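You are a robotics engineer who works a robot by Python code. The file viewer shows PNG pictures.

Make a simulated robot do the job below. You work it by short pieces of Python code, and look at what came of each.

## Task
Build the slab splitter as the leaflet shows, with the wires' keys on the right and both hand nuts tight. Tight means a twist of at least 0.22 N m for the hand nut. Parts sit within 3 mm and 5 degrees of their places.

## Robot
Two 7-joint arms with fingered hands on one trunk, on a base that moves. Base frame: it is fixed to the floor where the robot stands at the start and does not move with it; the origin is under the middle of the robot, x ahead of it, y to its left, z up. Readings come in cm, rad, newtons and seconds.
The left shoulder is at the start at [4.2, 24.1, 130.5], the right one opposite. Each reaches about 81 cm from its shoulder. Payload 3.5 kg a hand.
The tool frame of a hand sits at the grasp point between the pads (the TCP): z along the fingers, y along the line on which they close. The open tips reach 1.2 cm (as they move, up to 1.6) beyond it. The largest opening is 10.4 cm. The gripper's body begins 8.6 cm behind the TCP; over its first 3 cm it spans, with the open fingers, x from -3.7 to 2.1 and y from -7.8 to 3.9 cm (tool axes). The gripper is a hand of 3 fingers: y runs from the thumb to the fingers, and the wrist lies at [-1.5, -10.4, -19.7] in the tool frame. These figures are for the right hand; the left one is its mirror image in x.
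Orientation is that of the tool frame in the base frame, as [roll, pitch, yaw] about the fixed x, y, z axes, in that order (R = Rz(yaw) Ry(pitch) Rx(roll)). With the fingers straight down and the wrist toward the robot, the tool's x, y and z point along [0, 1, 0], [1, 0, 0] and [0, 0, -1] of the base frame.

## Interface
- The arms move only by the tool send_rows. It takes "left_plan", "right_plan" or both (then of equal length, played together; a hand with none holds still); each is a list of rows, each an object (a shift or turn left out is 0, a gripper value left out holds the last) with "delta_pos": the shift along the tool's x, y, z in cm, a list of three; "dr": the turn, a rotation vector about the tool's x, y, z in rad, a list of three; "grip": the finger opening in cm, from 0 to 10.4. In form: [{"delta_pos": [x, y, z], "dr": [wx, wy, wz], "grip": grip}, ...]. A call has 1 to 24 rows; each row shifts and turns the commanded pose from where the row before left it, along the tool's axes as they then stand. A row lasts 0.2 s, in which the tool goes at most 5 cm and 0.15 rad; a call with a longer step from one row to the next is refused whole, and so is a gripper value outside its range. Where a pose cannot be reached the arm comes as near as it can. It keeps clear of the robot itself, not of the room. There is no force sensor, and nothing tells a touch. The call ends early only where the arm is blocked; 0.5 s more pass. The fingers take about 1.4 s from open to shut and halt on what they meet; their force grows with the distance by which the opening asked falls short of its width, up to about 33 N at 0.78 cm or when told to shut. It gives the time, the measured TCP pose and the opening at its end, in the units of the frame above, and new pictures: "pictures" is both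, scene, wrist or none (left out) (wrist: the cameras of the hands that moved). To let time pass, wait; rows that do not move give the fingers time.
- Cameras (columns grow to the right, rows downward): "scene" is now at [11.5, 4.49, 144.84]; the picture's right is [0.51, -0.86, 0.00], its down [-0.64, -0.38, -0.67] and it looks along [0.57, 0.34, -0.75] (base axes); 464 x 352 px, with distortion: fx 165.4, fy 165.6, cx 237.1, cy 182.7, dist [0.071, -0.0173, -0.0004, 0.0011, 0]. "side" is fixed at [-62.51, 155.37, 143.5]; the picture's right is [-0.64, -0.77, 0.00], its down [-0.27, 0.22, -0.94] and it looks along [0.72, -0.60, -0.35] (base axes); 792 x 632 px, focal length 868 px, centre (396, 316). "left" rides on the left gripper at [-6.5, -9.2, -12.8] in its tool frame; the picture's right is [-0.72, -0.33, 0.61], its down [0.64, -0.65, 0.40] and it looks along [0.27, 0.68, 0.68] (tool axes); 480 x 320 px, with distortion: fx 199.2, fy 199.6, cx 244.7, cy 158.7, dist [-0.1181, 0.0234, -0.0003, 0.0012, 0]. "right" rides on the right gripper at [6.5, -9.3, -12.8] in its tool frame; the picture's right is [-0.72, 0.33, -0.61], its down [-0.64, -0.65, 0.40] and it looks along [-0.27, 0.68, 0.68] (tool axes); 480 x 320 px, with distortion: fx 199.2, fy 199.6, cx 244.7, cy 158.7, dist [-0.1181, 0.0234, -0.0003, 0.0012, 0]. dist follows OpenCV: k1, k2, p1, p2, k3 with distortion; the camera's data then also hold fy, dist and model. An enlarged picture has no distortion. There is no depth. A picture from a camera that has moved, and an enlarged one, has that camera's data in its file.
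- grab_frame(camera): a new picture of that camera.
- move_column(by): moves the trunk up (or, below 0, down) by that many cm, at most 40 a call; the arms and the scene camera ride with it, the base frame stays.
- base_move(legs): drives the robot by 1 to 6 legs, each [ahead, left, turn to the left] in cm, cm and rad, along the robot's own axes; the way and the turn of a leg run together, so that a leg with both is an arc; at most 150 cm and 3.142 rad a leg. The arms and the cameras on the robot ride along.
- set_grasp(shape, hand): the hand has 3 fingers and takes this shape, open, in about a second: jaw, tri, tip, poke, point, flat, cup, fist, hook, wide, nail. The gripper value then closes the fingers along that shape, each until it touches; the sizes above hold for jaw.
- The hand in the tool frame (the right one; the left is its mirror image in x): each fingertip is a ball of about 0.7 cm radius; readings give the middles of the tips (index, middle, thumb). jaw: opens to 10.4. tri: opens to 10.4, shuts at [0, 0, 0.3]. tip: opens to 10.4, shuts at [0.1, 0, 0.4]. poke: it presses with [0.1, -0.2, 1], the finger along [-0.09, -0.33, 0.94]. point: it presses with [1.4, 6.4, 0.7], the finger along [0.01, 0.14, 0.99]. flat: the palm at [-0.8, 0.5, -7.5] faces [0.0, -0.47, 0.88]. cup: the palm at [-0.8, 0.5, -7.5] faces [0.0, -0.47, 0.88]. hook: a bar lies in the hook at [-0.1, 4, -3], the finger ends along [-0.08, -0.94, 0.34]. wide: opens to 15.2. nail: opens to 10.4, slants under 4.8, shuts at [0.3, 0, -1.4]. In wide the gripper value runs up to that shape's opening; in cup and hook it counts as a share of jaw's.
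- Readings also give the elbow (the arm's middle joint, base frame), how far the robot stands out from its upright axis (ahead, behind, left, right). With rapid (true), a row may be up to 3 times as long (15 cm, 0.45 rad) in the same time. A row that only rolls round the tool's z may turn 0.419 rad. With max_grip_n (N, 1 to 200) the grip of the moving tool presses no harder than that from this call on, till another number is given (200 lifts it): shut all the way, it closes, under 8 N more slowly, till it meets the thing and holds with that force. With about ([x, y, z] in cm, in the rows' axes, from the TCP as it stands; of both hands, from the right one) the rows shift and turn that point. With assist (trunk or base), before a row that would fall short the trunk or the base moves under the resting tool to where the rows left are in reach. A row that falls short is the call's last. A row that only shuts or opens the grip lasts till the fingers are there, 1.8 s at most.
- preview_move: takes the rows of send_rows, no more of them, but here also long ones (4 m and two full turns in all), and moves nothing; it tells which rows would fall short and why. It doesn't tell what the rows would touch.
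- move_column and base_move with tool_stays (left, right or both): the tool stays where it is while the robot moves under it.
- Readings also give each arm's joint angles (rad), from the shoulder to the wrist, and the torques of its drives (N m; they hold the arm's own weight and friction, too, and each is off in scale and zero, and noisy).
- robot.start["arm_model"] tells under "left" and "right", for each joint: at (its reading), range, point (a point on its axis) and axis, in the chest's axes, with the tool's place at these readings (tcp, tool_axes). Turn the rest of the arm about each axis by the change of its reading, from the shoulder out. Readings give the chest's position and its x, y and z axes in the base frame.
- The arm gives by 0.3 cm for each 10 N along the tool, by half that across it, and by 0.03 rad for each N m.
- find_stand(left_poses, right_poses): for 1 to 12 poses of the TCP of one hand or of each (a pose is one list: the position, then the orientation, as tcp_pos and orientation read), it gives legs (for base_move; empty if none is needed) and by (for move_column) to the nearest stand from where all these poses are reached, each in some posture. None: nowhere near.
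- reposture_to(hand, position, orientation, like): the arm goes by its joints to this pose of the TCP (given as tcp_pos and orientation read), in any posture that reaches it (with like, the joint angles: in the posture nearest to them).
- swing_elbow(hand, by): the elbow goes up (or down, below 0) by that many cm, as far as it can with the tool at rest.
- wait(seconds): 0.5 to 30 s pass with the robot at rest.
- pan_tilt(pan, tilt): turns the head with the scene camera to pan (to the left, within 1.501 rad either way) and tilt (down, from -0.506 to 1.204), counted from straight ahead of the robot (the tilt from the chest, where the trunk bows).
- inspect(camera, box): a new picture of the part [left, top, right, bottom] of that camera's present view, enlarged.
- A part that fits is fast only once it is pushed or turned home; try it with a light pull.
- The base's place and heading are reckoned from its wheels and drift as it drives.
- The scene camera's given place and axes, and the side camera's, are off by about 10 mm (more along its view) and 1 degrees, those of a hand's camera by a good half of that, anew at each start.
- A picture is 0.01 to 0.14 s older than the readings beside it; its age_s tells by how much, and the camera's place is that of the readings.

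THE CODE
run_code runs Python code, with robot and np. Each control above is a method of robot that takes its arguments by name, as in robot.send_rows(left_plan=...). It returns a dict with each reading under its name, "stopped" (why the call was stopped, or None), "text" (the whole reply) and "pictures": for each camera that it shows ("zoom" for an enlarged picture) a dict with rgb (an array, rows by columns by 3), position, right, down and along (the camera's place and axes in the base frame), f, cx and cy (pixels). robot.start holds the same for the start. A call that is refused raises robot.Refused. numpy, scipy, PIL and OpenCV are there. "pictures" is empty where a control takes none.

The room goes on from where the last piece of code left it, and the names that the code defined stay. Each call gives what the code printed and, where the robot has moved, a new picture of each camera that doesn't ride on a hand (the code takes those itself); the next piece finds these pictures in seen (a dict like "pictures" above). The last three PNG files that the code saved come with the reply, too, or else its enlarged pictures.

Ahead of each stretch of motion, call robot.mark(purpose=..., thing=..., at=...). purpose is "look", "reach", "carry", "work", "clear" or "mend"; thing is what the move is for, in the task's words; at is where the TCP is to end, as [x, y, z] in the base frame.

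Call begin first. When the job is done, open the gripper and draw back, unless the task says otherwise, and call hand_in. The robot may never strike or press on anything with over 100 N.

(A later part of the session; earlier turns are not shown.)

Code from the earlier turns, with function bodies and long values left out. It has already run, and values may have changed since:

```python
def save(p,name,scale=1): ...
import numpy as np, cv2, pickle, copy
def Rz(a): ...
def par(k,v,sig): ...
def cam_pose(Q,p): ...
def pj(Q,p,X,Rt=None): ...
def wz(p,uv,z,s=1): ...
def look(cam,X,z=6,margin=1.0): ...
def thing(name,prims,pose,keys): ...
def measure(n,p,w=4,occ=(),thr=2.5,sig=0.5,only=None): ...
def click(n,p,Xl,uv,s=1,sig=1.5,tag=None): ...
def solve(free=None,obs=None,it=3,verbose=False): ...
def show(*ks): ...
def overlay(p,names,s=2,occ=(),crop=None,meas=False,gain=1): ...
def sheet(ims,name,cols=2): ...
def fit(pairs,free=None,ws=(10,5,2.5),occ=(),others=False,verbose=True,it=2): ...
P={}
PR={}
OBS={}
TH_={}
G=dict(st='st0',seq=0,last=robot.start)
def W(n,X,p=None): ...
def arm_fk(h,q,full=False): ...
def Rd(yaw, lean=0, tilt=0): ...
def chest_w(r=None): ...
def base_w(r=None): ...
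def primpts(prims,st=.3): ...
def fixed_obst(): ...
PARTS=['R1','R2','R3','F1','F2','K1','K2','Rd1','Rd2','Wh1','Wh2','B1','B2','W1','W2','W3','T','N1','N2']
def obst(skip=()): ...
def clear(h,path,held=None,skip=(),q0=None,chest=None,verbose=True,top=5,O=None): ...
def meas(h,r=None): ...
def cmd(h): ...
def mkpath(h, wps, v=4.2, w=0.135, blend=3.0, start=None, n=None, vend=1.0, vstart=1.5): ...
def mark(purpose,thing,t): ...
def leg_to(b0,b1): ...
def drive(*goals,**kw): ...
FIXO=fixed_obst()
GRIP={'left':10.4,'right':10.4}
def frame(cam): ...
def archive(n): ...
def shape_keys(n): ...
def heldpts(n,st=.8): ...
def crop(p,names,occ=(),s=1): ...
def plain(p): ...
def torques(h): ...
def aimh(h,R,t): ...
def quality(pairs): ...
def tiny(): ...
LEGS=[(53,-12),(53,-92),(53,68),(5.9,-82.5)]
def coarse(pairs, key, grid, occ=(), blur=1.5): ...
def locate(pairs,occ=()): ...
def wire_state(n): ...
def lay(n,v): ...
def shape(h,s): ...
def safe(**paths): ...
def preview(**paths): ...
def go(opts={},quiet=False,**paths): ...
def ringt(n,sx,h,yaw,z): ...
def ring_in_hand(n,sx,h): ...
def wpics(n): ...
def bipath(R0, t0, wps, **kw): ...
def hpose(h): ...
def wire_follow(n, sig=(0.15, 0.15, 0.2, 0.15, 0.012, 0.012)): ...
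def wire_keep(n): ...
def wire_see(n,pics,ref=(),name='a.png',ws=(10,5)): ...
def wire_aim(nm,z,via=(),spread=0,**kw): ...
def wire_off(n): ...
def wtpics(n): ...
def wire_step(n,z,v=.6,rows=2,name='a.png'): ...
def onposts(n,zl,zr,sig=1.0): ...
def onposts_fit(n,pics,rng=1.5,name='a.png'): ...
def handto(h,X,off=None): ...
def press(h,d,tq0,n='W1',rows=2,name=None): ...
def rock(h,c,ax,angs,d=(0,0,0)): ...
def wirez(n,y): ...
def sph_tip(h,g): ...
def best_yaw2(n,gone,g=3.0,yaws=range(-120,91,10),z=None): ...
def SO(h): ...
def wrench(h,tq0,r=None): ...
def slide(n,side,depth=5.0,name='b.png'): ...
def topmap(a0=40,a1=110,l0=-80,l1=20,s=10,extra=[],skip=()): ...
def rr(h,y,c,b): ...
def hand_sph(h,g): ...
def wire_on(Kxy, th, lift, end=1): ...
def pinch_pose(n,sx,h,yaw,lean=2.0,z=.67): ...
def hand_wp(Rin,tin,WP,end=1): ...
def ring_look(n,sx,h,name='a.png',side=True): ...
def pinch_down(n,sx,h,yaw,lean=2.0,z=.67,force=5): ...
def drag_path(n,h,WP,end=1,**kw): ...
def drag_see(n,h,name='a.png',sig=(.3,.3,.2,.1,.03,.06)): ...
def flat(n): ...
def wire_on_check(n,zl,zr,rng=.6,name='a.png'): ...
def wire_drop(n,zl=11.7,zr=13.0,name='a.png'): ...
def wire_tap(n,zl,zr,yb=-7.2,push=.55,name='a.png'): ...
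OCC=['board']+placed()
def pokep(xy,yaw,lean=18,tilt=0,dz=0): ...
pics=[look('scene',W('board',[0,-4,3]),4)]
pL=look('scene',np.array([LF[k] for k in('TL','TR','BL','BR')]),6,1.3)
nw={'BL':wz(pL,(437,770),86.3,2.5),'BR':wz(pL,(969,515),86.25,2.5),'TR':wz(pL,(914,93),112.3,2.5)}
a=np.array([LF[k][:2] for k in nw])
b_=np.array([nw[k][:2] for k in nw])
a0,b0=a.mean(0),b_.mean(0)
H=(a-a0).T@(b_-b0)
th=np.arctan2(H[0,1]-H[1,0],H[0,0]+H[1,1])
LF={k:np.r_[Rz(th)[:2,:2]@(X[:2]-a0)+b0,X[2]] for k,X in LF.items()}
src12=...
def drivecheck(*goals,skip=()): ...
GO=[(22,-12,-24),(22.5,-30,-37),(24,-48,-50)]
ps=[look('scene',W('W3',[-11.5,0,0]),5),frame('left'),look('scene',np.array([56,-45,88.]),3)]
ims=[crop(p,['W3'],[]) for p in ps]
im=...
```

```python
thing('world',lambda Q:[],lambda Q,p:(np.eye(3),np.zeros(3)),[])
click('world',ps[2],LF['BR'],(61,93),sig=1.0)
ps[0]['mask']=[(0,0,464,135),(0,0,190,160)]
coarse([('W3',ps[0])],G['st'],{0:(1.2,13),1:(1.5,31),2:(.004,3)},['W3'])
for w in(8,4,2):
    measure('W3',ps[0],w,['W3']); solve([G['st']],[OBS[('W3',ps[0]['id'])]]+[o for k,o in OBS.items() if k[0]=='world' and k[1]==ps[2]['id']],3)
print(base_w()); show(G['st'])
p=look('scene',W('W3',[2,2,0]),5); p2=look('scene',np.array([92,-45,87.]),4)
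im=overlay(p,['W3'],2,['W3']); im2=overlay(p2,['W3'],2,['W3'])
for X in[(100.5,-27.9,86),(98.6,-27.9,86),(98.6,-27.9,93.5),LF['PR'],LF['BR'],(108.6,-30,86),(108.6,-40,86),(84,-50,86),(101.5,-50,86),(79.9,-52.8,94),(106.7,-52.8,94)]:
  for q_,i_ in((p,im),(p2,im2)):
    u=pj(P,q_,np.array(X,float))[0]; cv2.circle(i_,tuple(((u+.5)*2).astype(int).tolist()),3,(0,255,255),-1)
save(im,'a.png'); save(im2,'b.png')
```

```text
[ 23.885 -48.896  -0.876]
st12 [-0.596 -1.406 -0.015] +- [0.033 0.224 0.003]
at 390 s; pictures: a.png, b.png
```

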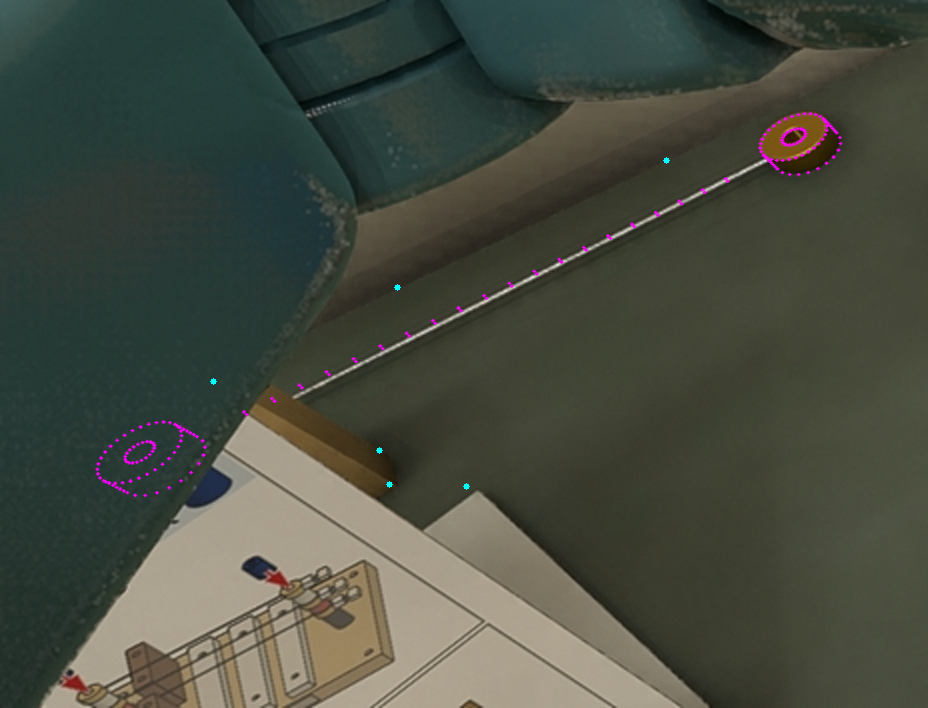

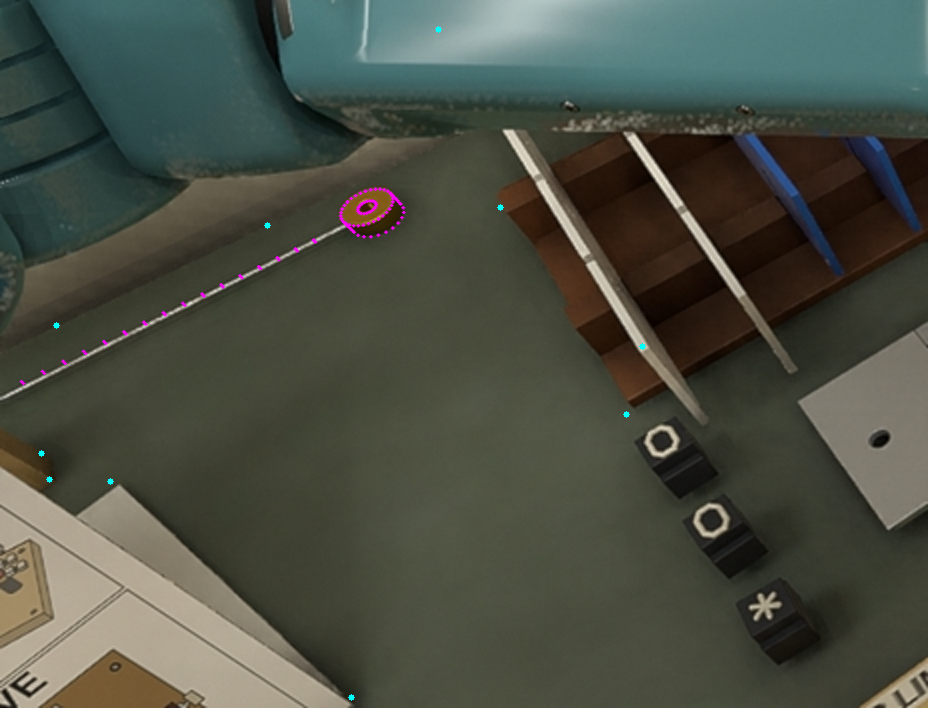

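```python
lay('W3',list(P['W3'])); k=TH_['W3']['k']; PR[k][1][:]=[.3,.05,.03]; p['mask']=[(0,0,464,50),(0,0,180,354)]
fit([('W3',p),('W3',ps[0])],[k],ws=(5,2.5),occ=['W3'],verbose=False); A,K=wire_state('W3')
TIP=np.array(G['last']['left_fingertips'][0]); print(TIP,GRIP)
Rg,tg=pokep(A,0,22,0,0)
pl=mkpath('left',[(Rd(-35,10),[78,-55,102]),(Rd(-5,20),[98,-46,97]),(Rg,tg+[-.3,0,2.5],None,2)],blend=4)
q=clear('left',pl,top=8); r=preview(left=pl); print(r['text'][:300])
```

```text
W3 plain [105.19 -44.7   86.  ] keyed [104.79 -21.71  86.  ] pitch 0.0 roll 0.0 yaw 91.0 k [104.99  -33.204   1.589]
[-0.21 -0.13  0.34] {'left': 0.0, 'right': 3.6}
left rows 19 ik err 0.00 limit (0.1, 4) q [ 0.66  1.2  -1.14  1.28  0.05 -0.78  1.85] elbow [ 72. -26. 120.] | [('wall', 1.1, 'middle', 18), ('W3', 2.4, 'index', 18), ('wall', 2.7, 'palm', 18), ('div', 3.2, 'camera', 18), ('table', 3.4, 'index', 18), ('leaflet', 3.8, 'forearm', 18), ('div', 4.8, 'index', 10)]
every row is in reach
left fingertips at the last pose, as now bent (base frame): [[109.9, 28.1, 89.9], [107.6, 27.7, 94.5], [108.6, 26.6, 93.9]]
at 390 s; pictures: scene, side
```

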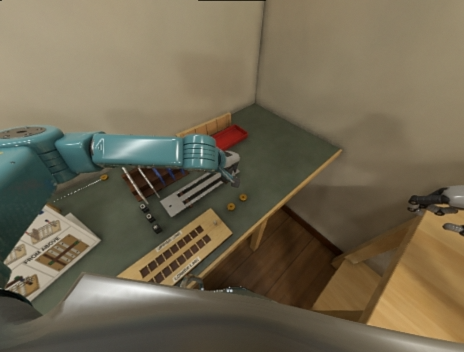

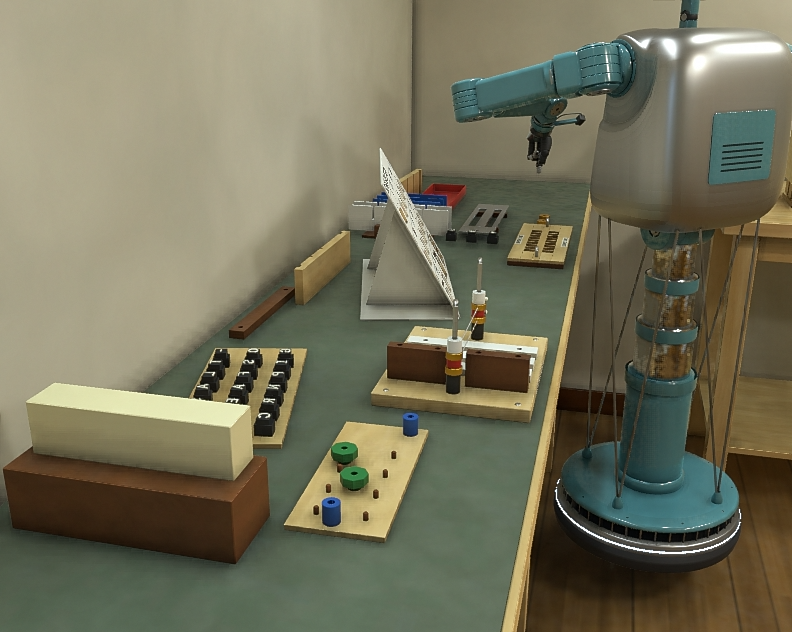

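```python
O=obst(['W3'])
for y,ln,tl in[(0,22,0),(0,27,0),(0,27,-5),(0,27,5),(-6,27,0),(6,27,-6),(6,27,6)]:
    R,t=pokep(A,y,ln,tl); print(y,ln,tl,end=' '); clear('left',[(R,t,0)],q0=q,O=O,top=6)
tiny()
```

```text
0 22 0 left rows 1 ik err 0.00 limit (1.13, 4) q [ 0.62  1.12 -1.1   1.17 -0.01 -0.73  1.87] elbow [ 71. -27. 118.] | [('wall', 0.8, 'middle', 0), ('div', 0.9, 'camera', 0), ('table', 0.9, 'index', 0), ('wall', 2.4, 'palm', 0), ('leaflet', 3.2, 'forearm', 0), ('div', 4.2, 'thumb', 0)]
0 27 0 left rows 1 ik err 0.00 limit (1.0, 7) q [ 0.57  1.1  -1.08  1.17 -0.18 -0.78  2.  ] elbow [ 71. -27. 117.] | [('div', -0.2, 'camera', 0), ('table', 1.0, 'index', 0), ('wall', 1.3, 'middle', 0), ('leaflet', 3.0, 'forearm', 0), ('wall', 3.2, 'palm', 0), ('div', 4.1, 'thumb', 0)]
0 27 -5 left rows 1 ik err 0.00 limit (0.88, 7) q [ 0.52  1.13 -1.05  1.17 -0.25 -0.69  2.12] elbow [ 71. -26. 117.] | [('div', 1.0, 'camera', 0), ('table', 1.0, 'index', 0), ('wall', 1.2, 'middle', 0), ('leaflet', 1.5, 'forearm', 0), ('wall', 3.1, 'palm', 0), ('div', 4.4, 'thumb', 0)]
0 27 5 left rows 1 ik err 0.00 limit (1.1, 7) q [ 0.62  1.07 -1.11  1.16 -0.13 -0.87  1.9 ] elbow [ 71. -28. 117.] | [('div', -1.3, 'camera', 0), ('table', 1.0, 'index', 0), ('wall', 1.3, 'middle', 0), ('wall', 3.2, 'palm', 0), ('div', 3.8, 'thumb', 0), ('leaflet', 4.3, 'forearm', 0)]
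-6 27 0 left rows 1 ik err 0.00 limit (0.96, 7) q [ 0.54  1.14 -1.08  1.17 -0.26 -0.67  2.04] elbow [ 71. -26. 118.] | [('table', 1.0, 'index', 0), ('div', 1.1, 'camera', 0), ('wall', 1.1, 'middle', 0), ('leaflet', 1.4, 'forearm', 0), ('wall', 3.1, 'palm', 0), ('div', 4.4, 'thumb', 0)]
6 27 -6 left rows 1 ik err 0.00 limit (0.9, 7) q [ 0.54  1.1  -1.05  1.18 -0.19 -0.79  2.11] elbow [ 71. -27. 117.] | [('div', 0.2, 'camera', 0), ('table', 1.0, 'index', 0), ('wall', 1.4, 'middle', 0), ('leaflet', 2.8, 'forearm', 0), ('wall', 3.3, 'palm', 0), ('div', 4.2, 'thumb', 0)]
6 27 6 left rows 1 ik err 0.00 limit (1.02, 6) q [ 0.66  1.02 -1.11  1.12 -0.07 -0.99  1.87] elbow [ 71. -30. 116.] | [('div', -1.5, 'camera', 0), ('table', 1.0, 'index', 0), ('wall', 1.4, 'middle', 0), ('wall', 3.1, 'palm', 0), ('div', 3.2, 'thumb', 0), ('leaflet', 5.6, 'forearm', 0)]
at 390 s; pictures: a.png
```

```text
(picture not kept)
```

```python
Rg,tg=pokep(A,-2,22,0,0)
pl=mkpath('left',[(Rd(-35,10),[80,-56,102]),(Rd(-5,20),[97,-46,97]),(Rg,tg+[-1,0,2.5],None,2)],blend=4)
if safe(left=pl):
    mark('reach','wire',tg); ok=go(left=pl); Rc_,tc_=chest_w(); print('elbow',(arm_fk('left',G['last']['left_joint angles'],True)[2]@Rc_.T+tc_)[[3,5]].round(1)); clear('left',[cmd('left')+(0,)],top=6)
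    X=W('W3',[-11.5,0,1]); pics=[look('left',X+[0,0,1],3),look('left',W('W3',[0,0,0]),1.3),look('scene',X,6),frame('left')]; prs=[('W3',p) for p in pics[:2]]; key=['nleft%d'%G['seq']]; PR[key[0]][1][:3]=.4
    fit(prs,key,ws=(20,10,4,2),occ=['W3'],verbose=False); quality(prs); show(*key); Rh,th=hpose('left'); TIP=np.array(G['last']['left_fingertips'][0]); print('tip',Rh@TIP+th,'ring',X,TIP)
    sheet([crop(p,['W3'],['W3']) for p in pics],'a.png',2)
```

```text
left t=395.3 at [104.17 -44.16  90.13] off [-0.03  0.33 -0.25] [ 0.001 -0.004  0.001] open 0.0 q [ 0.95  1.25 -1.6   1.31  0.04 -0.76  2.06]
elbow [[ 72.7 -26.4 122.7]
 [ 87.2 -42.1 104.6]]
left rows 1 ik err 0.00 limit (0.99, 7) q [ 0.9   1.24 -1.51  1.31  0.04 -0.76  2.01] elbow [ 73. -26. 122.] | [('wall', 1.8, 'middle', 0), ('W3', 2.4, 'index', 0), ('div', 3.4, 'camera', 0), ('wall', 3.4, 'palm', 0), ('table', 3.4, 'index', 0), ('leaflet', 3.6, 'forearm', 0)]
  fit W3/le 83:0.28 W3/le 185:0.33
nleft185 [ 0.046 -0.057  0.027  0.004  0.001 -0.003] +- [0.062 0.028 0.06  0.002 0.002 0.002]
tip [104.228 -44.446  89.81 ] ring [105.194 -44.702  86.999] [-0.21 -0.13  0.34]
at 395 s; pictures: scene, side, a.png
```

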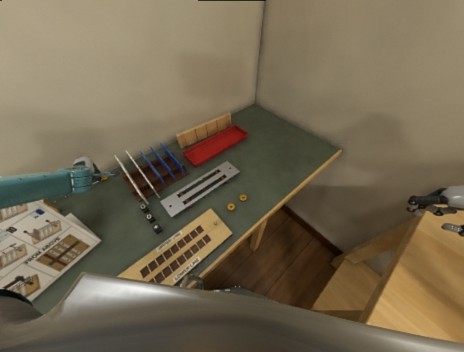

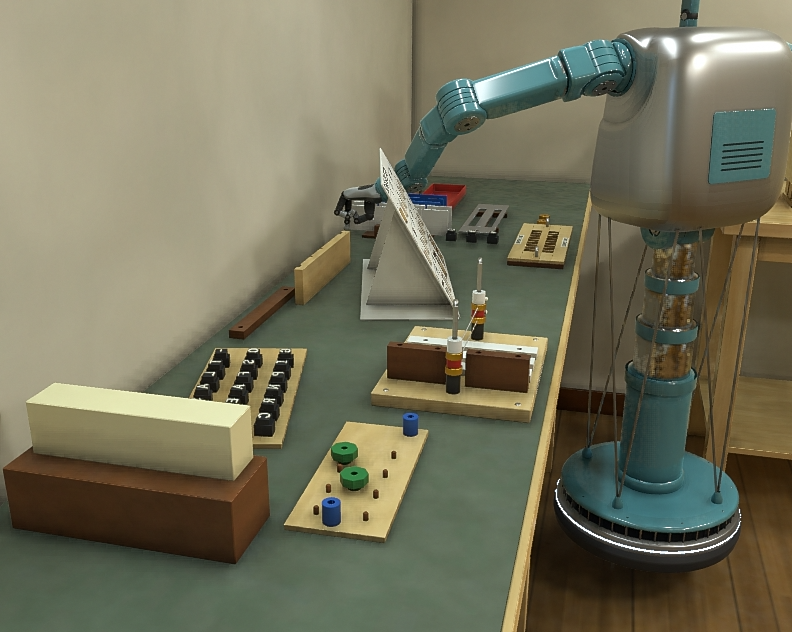

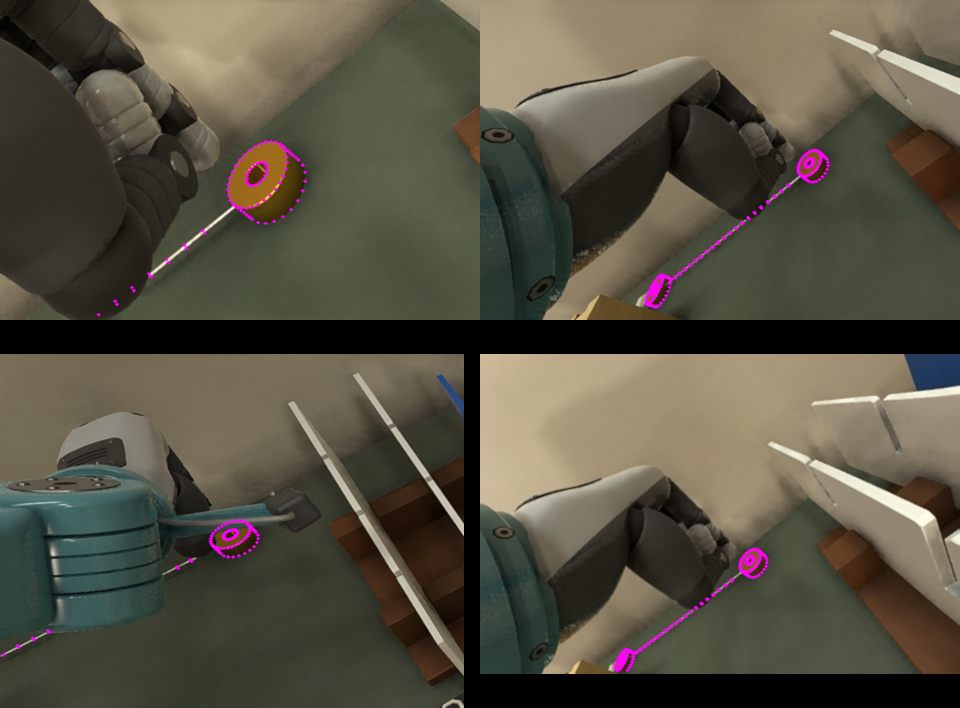

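```python
Rh,th=aimh('left',*pokep(A,-3,22,0,-.2)); tql=torques('left')
pl=mkpath('left',[(Rh,th+[0,0,1.3]),(Rh,th)],v=.9,blend=.6,vend=.5)
if safe(left=pl):
    go(left=pl); print('force',wrench('left',tql).round(1),G['last']['left_fingertips'])
    X=W('W3',[-11.5,0,1]); pics=[look('left',X,4),look('left',W('W3',[0,0,0]),1.3)]; prs=[('W3',p) for p in pics]; key=['nleft%d'%G['seq']]
    fit(prs,key,ws=(14,8,4,2),occ=['W3'],verbose=False); quality(prs); Rh,th=hpose('left'); print('tip',Rh@np.array(G['last']['left_fingertips'][0])+th,'ring',X)
    sheet([crop(p,['W3'],['W3']) for p in pics]+[plain(pics[0])],'a.png',3)
```

```text
left t=396.4 at [105.14 -44.38  87.75] off [-0.02  0.37 -0.14] [-0.002 -0.002  0.001] open 0.0 q [ 0.91  1.17 -1.59  1.16 -0.   -0.67  2.1 ]
force [-5.6  1.5  5.4] [[-0.21, -0.13, 0.34], [0.92, -0.32, -4.69], [-0.64, -0.42, -4.07]]
  fit W3/le 47:0.33 W3/le 145:0.38
tip [105.232 -44.736  87.432] ring [105.194 -44.702  86.999]
at 396 s; pictures: scene, side, a.png
```

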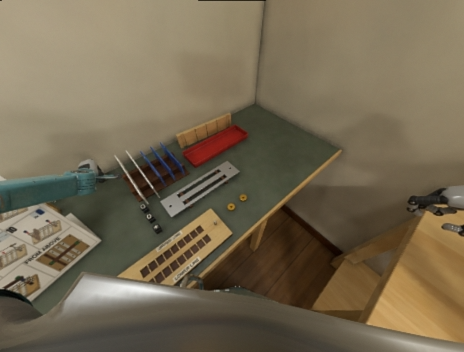

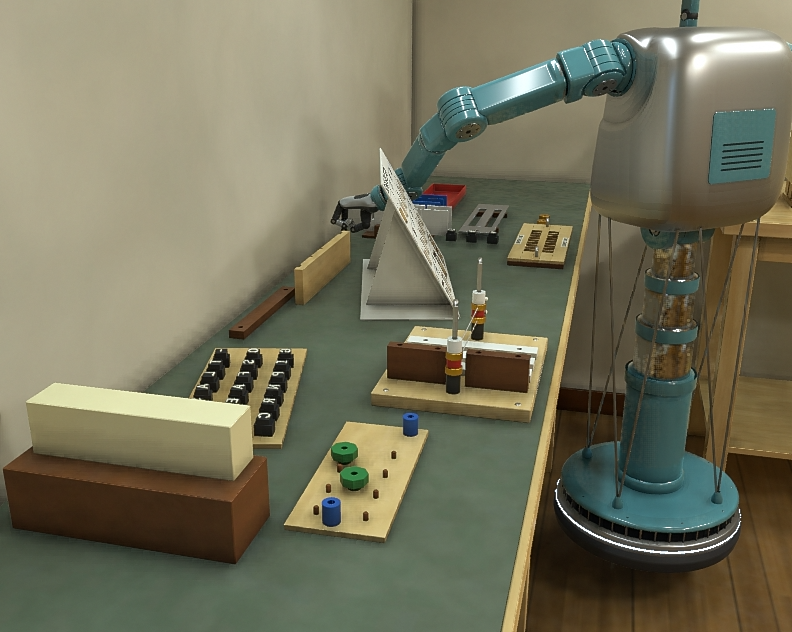

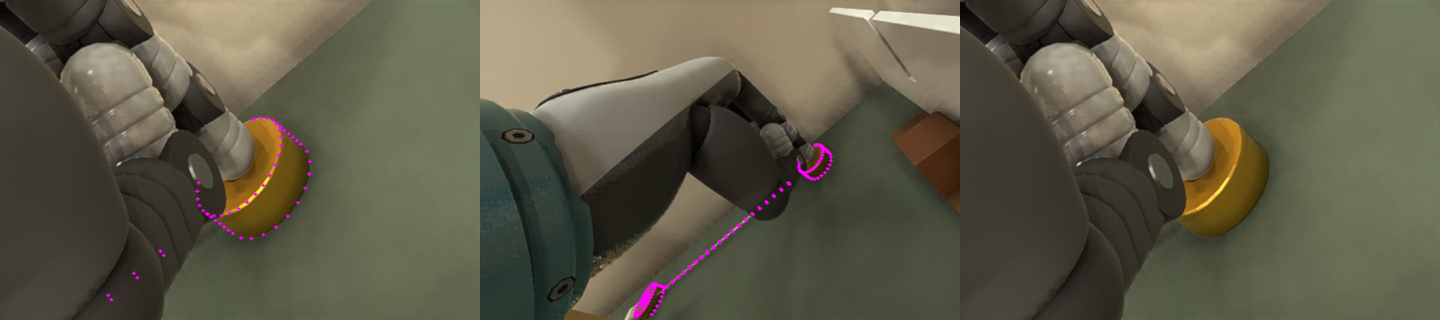

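```python
def poke_path(WPs,dz=0,**kw):
    Rh,th=hpose('left'); Rc,tc=cmd('left'); z=(Rc@TIP+tc)[2]+dz; off=((Rc@TIP+tc)-(Rh@TIP+th))[:2]; o=[]
    for xy,y,ln in WPs: R=Rd(y,ln); o.append((R,np.r_[np.array(xy)+off,z]-R@TIP))
    return mkpath('left',o,**kw)
def tractrix(pa,K):
    K=np.array(K[:2]); out=[]; p0=None; Rh,th=hpose('left'); Rc,tc=cmd('left'); off=((Rc@TIP+tc)-(Rh@TIP+th))[:2]; p0=(Rh@TIP+th)[:2]
    for R,t,g in pa:
        p1=(R@TIP+t)[:2]-off
        for s in np.linspace(0,1,11)[1:]:
            p=p0+(p1-p0)*s; d=K-p; K=p+23*d/np.linalg.norm(d)
        p0=p1; out.append((p1,K.copy()))
    return out
def trail_clear(tr):
    O=obst(['W3']); loc=primpts(TH_['W3']['prims'](P),.3); best={}; pts=[]
    for i,(p,K) in enumerate(tr):
        Y=loc@Rz(np.arctan2(*(K-p)[::-1])).T+np.r_[(p+K)/2,86]; pts.append(Y[::4])
        for k,T in O.items(): best[k]=min(best.get(k,(99,0)),(round(float(T.query(Y,distance_upper_bound=8)[0].min()),1),i))
    print('  wire:',sorted([(v,k) for k,v in best.items()])[:4],'end P',tr[-1][0].round(1),'K',tr[-1][1].round(1)); return pts
def poke_see(Kg,name='a.png',cams=('left','scene','side')):
    Rh,th=hpose('left'); p=(Rh@TIP+th)[:2]; d=np.array(Kg[:2])-p; an=np.arctan2(d[1],d[0]); pr=TH_['W3']['prims']; sk=shape_keys('W3'); archive('W3'); k='W3_d%d'%len(TH_); par(k,[*p,an],[.3,.3,.2])
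    thing('W3',pr,lambda Q,q:(Rz(Q[k][2]),np.array([Q[k][0],Q[k][1],Q['tab'][0]])+Rz(Q[k][2])@[11.5,0,0]),[k,'tab']+sk); TH_['W3']['k']=k
    A,K=W('W3',[-11.5,0,.5]),W('W3',[11.5,0,.5]); pics=[look('left',A,3),look('left',(A+K)/2,1.2),look('scene',(A+K)/2,4)]+([look('side',(A+K)/2,5)] if 'side' in cams else []); prs=[('W3',q) for q in pics if q['cam'] in cams]
    for rg in(.16,.05,.012): coarse(prs[1:],k,{2:(rg,41)},['W3'],blur=1.2)
    fit(prs,[k],ws=(8,4,2),occ=['W3'],verbose=False); quality(prs); A,K=wire_state('W3'); print('  tip - ring',(Rh@TIP+th-A).round(2))
    sheet([crop(q,['W3'],['W3']) for q in pics],name,2); return A,K
pl=poke_path([((103.5,-46.8),-9,21),((97,-47.6),-14,19)],v=1.2,w=.06,blend=1.5,vstart=.6,vend=.8); tr=tractrix(pl,K); trail_clear(tr); clear('left',pl,skip=['W3'],top=6)
if safe(left=pl):
    mark('carry','wire',pl[-1][1]); go(left=pl); A,K=poke_see(tr[-1][1],cams=('left','scene'))
```

```text
wire: [((1.1, 7), 'div'), ((2.5, 7), 'panel'), ((5.8, 7), 'leaflet'), ((99, 0), 'B1')] end P [ 97.  -47.6] K [104.3 -25.8]
left rows 8 ik err 0.00 limit (0.96, 7) q [ 0.53  1.28 -1.16  1.54 -0.1  -0.75  1.94] elbow [ 71. -23. 121.] | [('table', 0.9, 'index', 7), ('div', 1.1, 'camera', 0), ('div', 1.2, 'index', 7), ('wall', 1.3, 'middle', 0), ('wall', 2.9, 'palm', 0), ('leaflet', 3.0, 'forearm', 0)]
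  left t=398.5 at [ 96.99 -47.15  87.91] off [-0.    0.47  0.01] [ 0.004 -0.005  0.005] open 0.0 q [ 0.9   1.3  -1.64  1.55 -0.12 -0.76  2.11]
  fit W3/le 24:0.72 W3/le 92:0.76 W3/sc 58:0.97
  W3 plain [ 97.02 -47.2   86.  ] keyed [109.06 -27.6   86.  ] pitch 0.0 roll 0.0 yaw 58.4 k [ 97.017 -47.199   1.02 ]
  tip - ring [-0.09 -0.15  1.55]
at 398 s; pictures: scene, side, a.png
```

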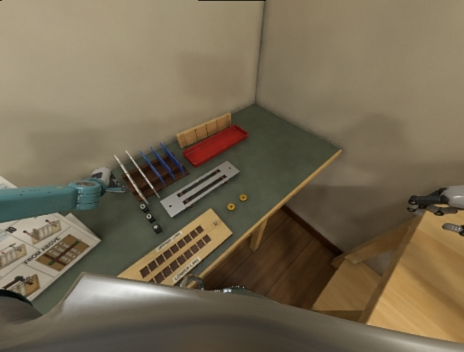

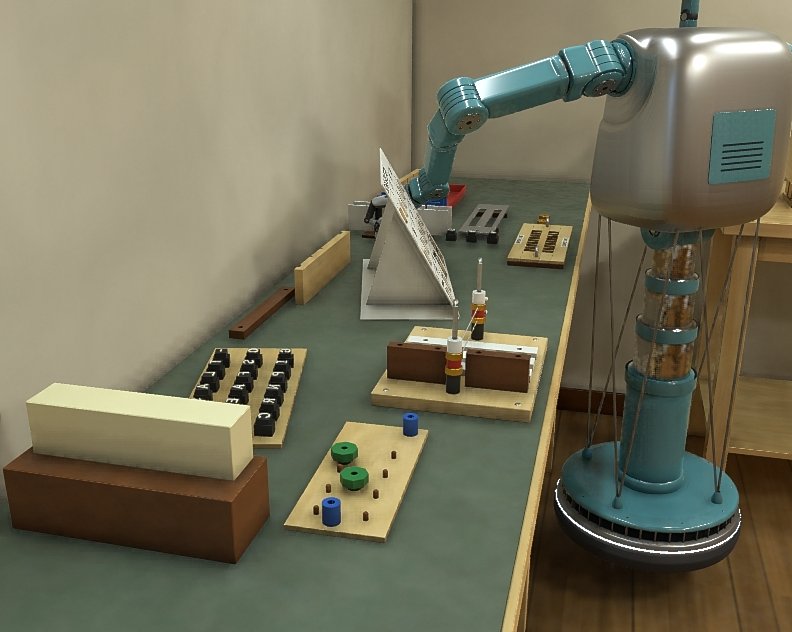

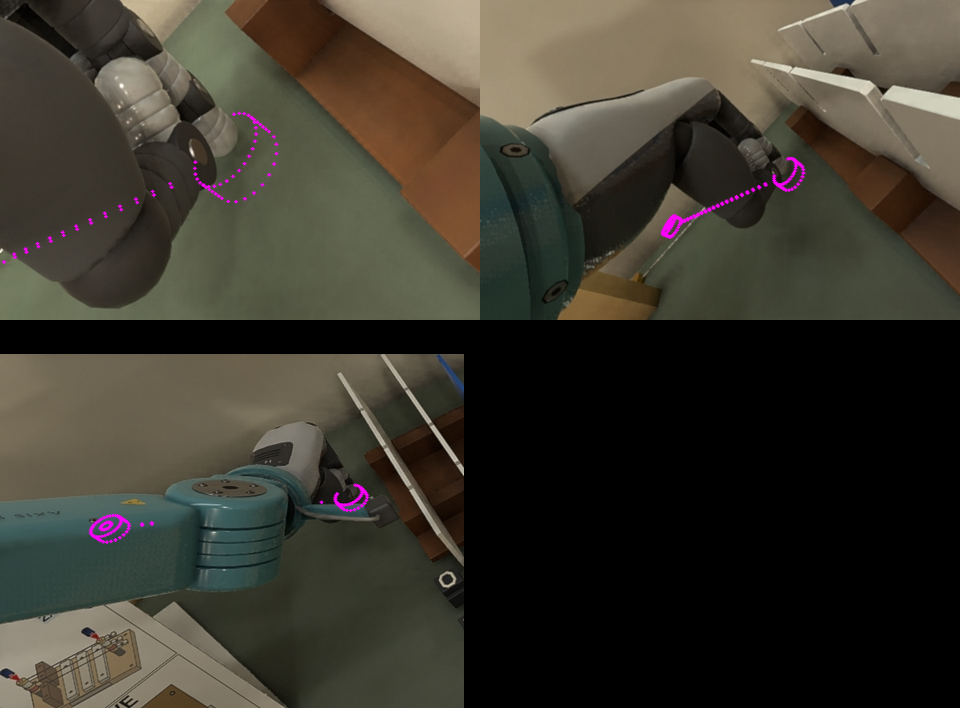

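```python
X=np.array([105,-40,86.5]); pa=look('left',np.array([105,-29,86.5]),4); pb=look('side',X,6); pc=look('scene',X,6)
ims=[cv2.resize(pa['rgb'],None,fx=1.5,fy=1.5),pb['rgb'],cv2.resize(pc['rgb'],None,fx=1.5,fy=1.5)]
for p,im,s in((pa,ims[0],1.5),(pb,ims[1],1),(pc,ims[2],1.5)):
    for Y in np.linspace([105.19,-44.7,86.5],[104.79,-21.7,86.5],12):
        u=pj(P,p,Y)[0]; cv2.circle(im,tuple(((u+.5)*s).astype(int).tolist()),2,(0,255,255),-1)
sheet(ims[:2],'a.png',2); save(ims[2],'b.png')
```

```text
at 398 s; pictures: a.png, b.png
```

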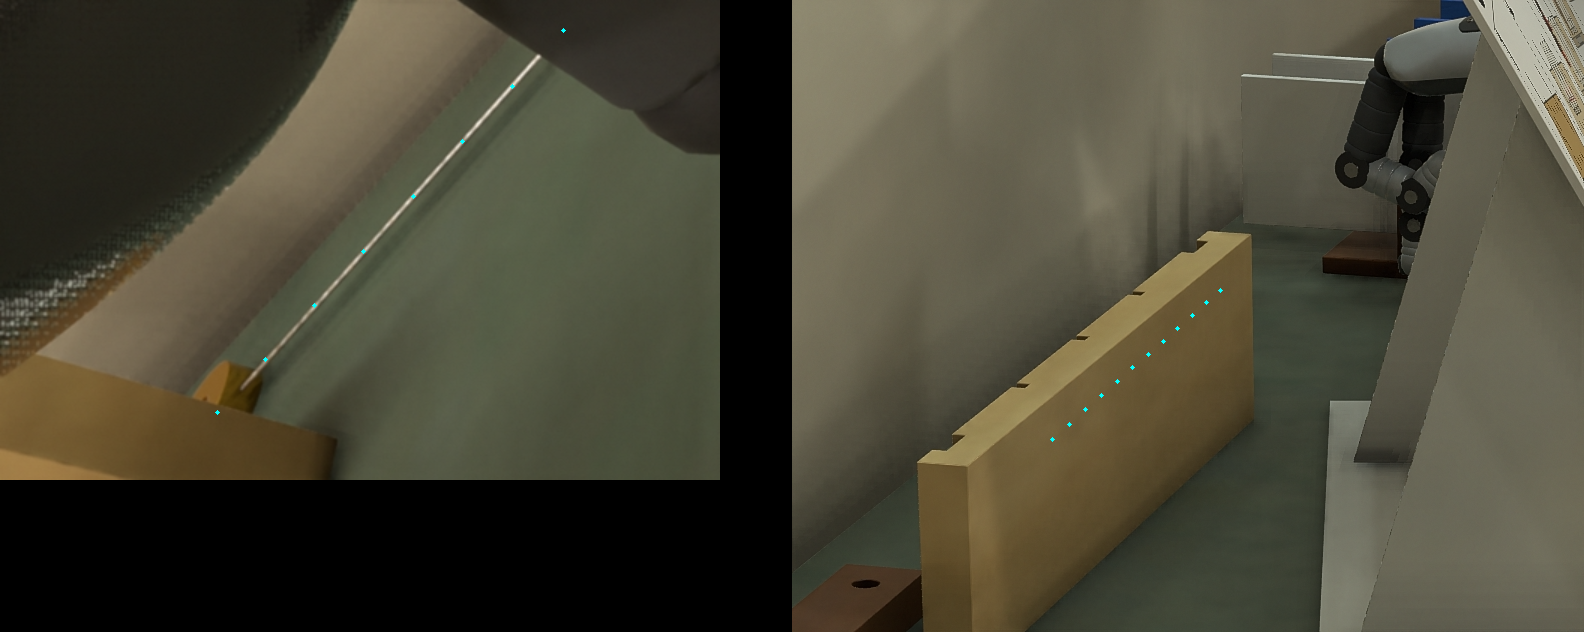

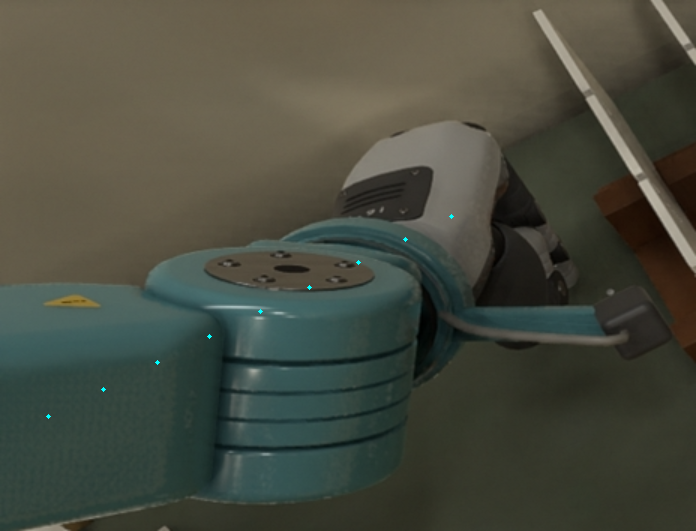

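```python
lay('W3',[104.99,-33.204,1.589]); A,K=wire_state('W3')
Rg,tg=pokep(A,-3,22,0,0); Rh,th=aimh('left',Rg,tg); t0=cmd('left')[1]
pl=mkpath('left',[(None,t0+[1.5,.5,1.4]),(Rh,th+[0,0,1.0],None,1.5)],v=2,blend=1.5,vend=.6)
if safe(left=pl):
    mark('mend','wire',tg); go(left=pl); tql=torques('left')
    X=W('W3',[-11.5,0,1]); pics=[look('left',X+[0,0,.5],4),look('left',W('W3',[0,0,0]),1.3)]; prs=[('W3',p) for p in pics]; key=['nleft%d'%G['seq']]; PR[key[0]][1][:3]=.3
    fit(prs,key,ws=(20,10,4,2),occ=['W3'],verbose=False); quality(prs); show(*key); Rh,th=hpose('left'); print('tip',Rh@np.array(G['last']['left_fingertips'][0])+th,'ring',X)
    im=cv2.resize(pics[0]['rgb'],None,fx=2,fy=2,interpolation=cv2.INTER_CUBIC); c=Rh@TIP+th; u=pj(P,pics[0],c)[0]; rr_=.7*pics[0]['f']/np.linalg.norm(c-cam_pose(P,pics[0])[1])
    cv2.circle(im,tuple(((u+.5)*2).astype(int).tolist()),int(rr_*2),(0,255,255),1); sheet([im,crop(pics[1],['W3'],['W3'])],'a.png',2)
```

```text
W3 plain [105.2 -44.7  86. ] keyed [104.78 -21.71  86.  ] pitch 0.0 roll 0.0 yaw 91.0 k [104.99  -33.204   1.589]
  left t=400.3 at [105.14 -44.7   88.81] off [-0.07  0.26 -0.06] [ 0.005 -0.001  0.004] open 0.0 q [ 0.98  1.19 -1.65  1.2   0.03 -0.69  2.08]
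  fit W3/le 68:0.22 W3/le 159:0.35
nleft188 [ 0.081 -0.081 -0.158  0.001  0.    -0.003] +- [0.053 0.024 0.052 0.001 0.002 0.002]
tip [105.314 -44.993  88.314] ring [105.199 -44.702  86.999]
at 400 s; pictures: scene, side, a.png
```

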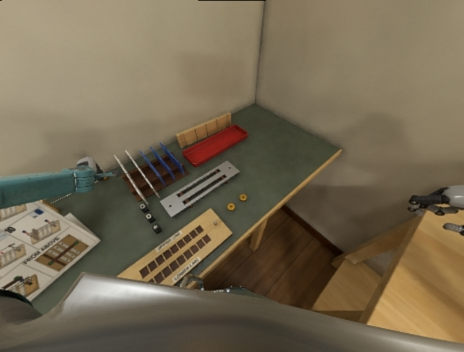

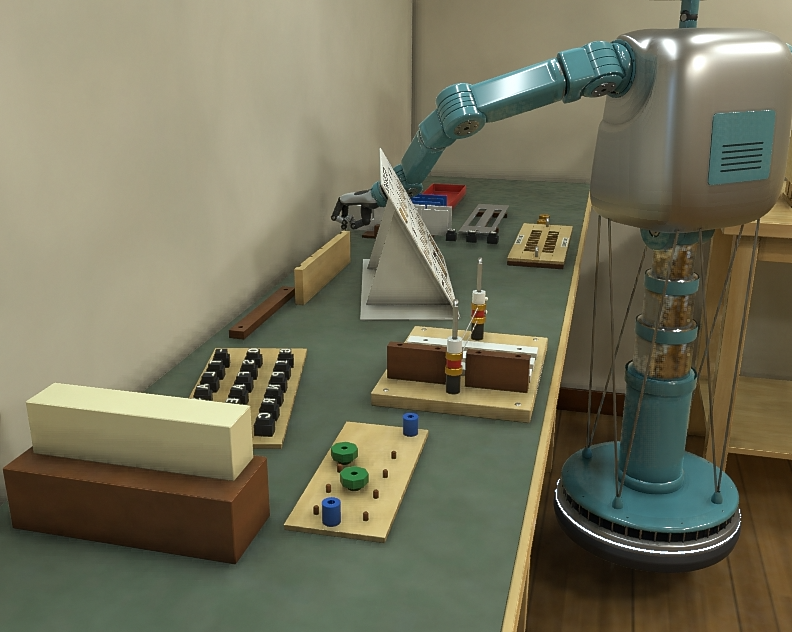

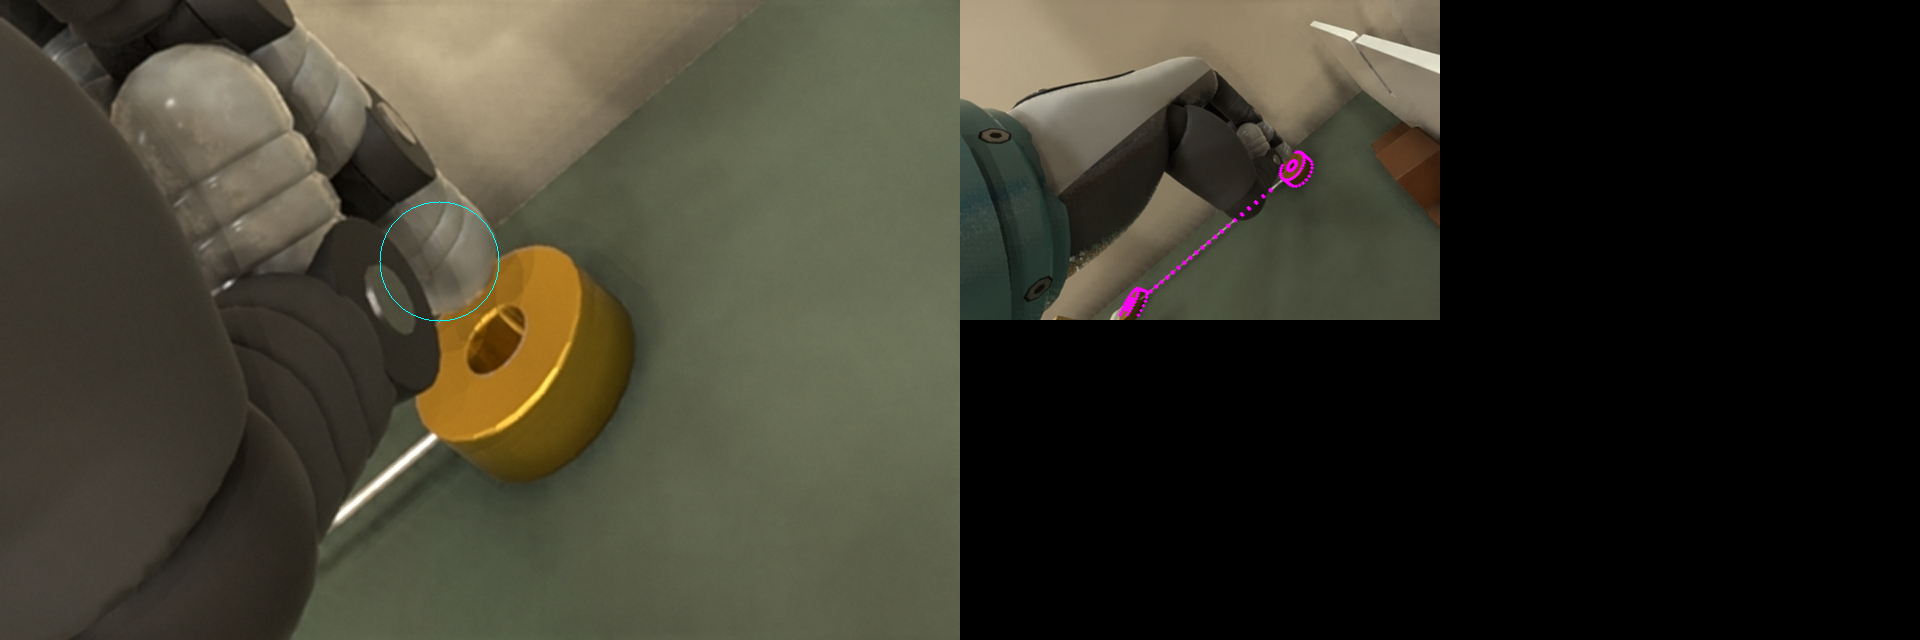

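```python
Rh,th=aimh('left',*pokep(A,-3,22,0,-.5)); pl=mkpath('left',[(Rh,th+[0,0,.9]),(Rh,th)],v=.5,blend=.3,vend=.5,vstart=.6)
go(left=pl); print('force',wrench('left',tql).round(1),torques('left')-tql,G['last']['left_fingertips'])
pics=[look('left',X+[0,0,.5],4),look('left',W('W3',[0,0,0]),1.3)]; prs=[('W3',p) for p in pics]; key=['nleft%d'%G['seq']]; PR[key[0]][1][:3]=.3
fit(prs,key,ws=(20,10,4,2),occ=['W3'],verbose=False); quality(prs); show(*key); Rh,th=hpose('left'); print('tip',Rh@np.array(G['last']['left_fingertips'][0])+th,'ring',X)
save(cv2.resize(pics[0]['rgb'],None,fx=2,fy=2,interpolation=cv2.INTER_CUBIC),'a.png')
```

```text
left t=401.1 at [105.14 -44.38  87.86] off [-0.04  0.27  0.26] [-0.001 -0.007 -0.   ] open 0.0 q [ 0.94  1.17 -1.63  1.17 -0.03 -0.67  2.14]
force [-0.3 -1.2  6. ] [-2.81 -0.73 -2.14  0.1   0.37  0.32 -0.03] [[-0.18, -0.04, 0.35], [0.92, -0.32, -4.69], [-0.64, -0.42, -4.07]]
  fit W3/le 40:0.30 W3/le 146:0.27
nleft189 [ 0.029 -0.074 -0.098  0.002  0.001 -0.002] +- [0.056 0.023 0.051 0.001 0.002 0.002]
tip [105.265 -44.656  87.426] ring [105.199 -44.702  86.999]
at 401 s; pictures: scene, side, a.png
```

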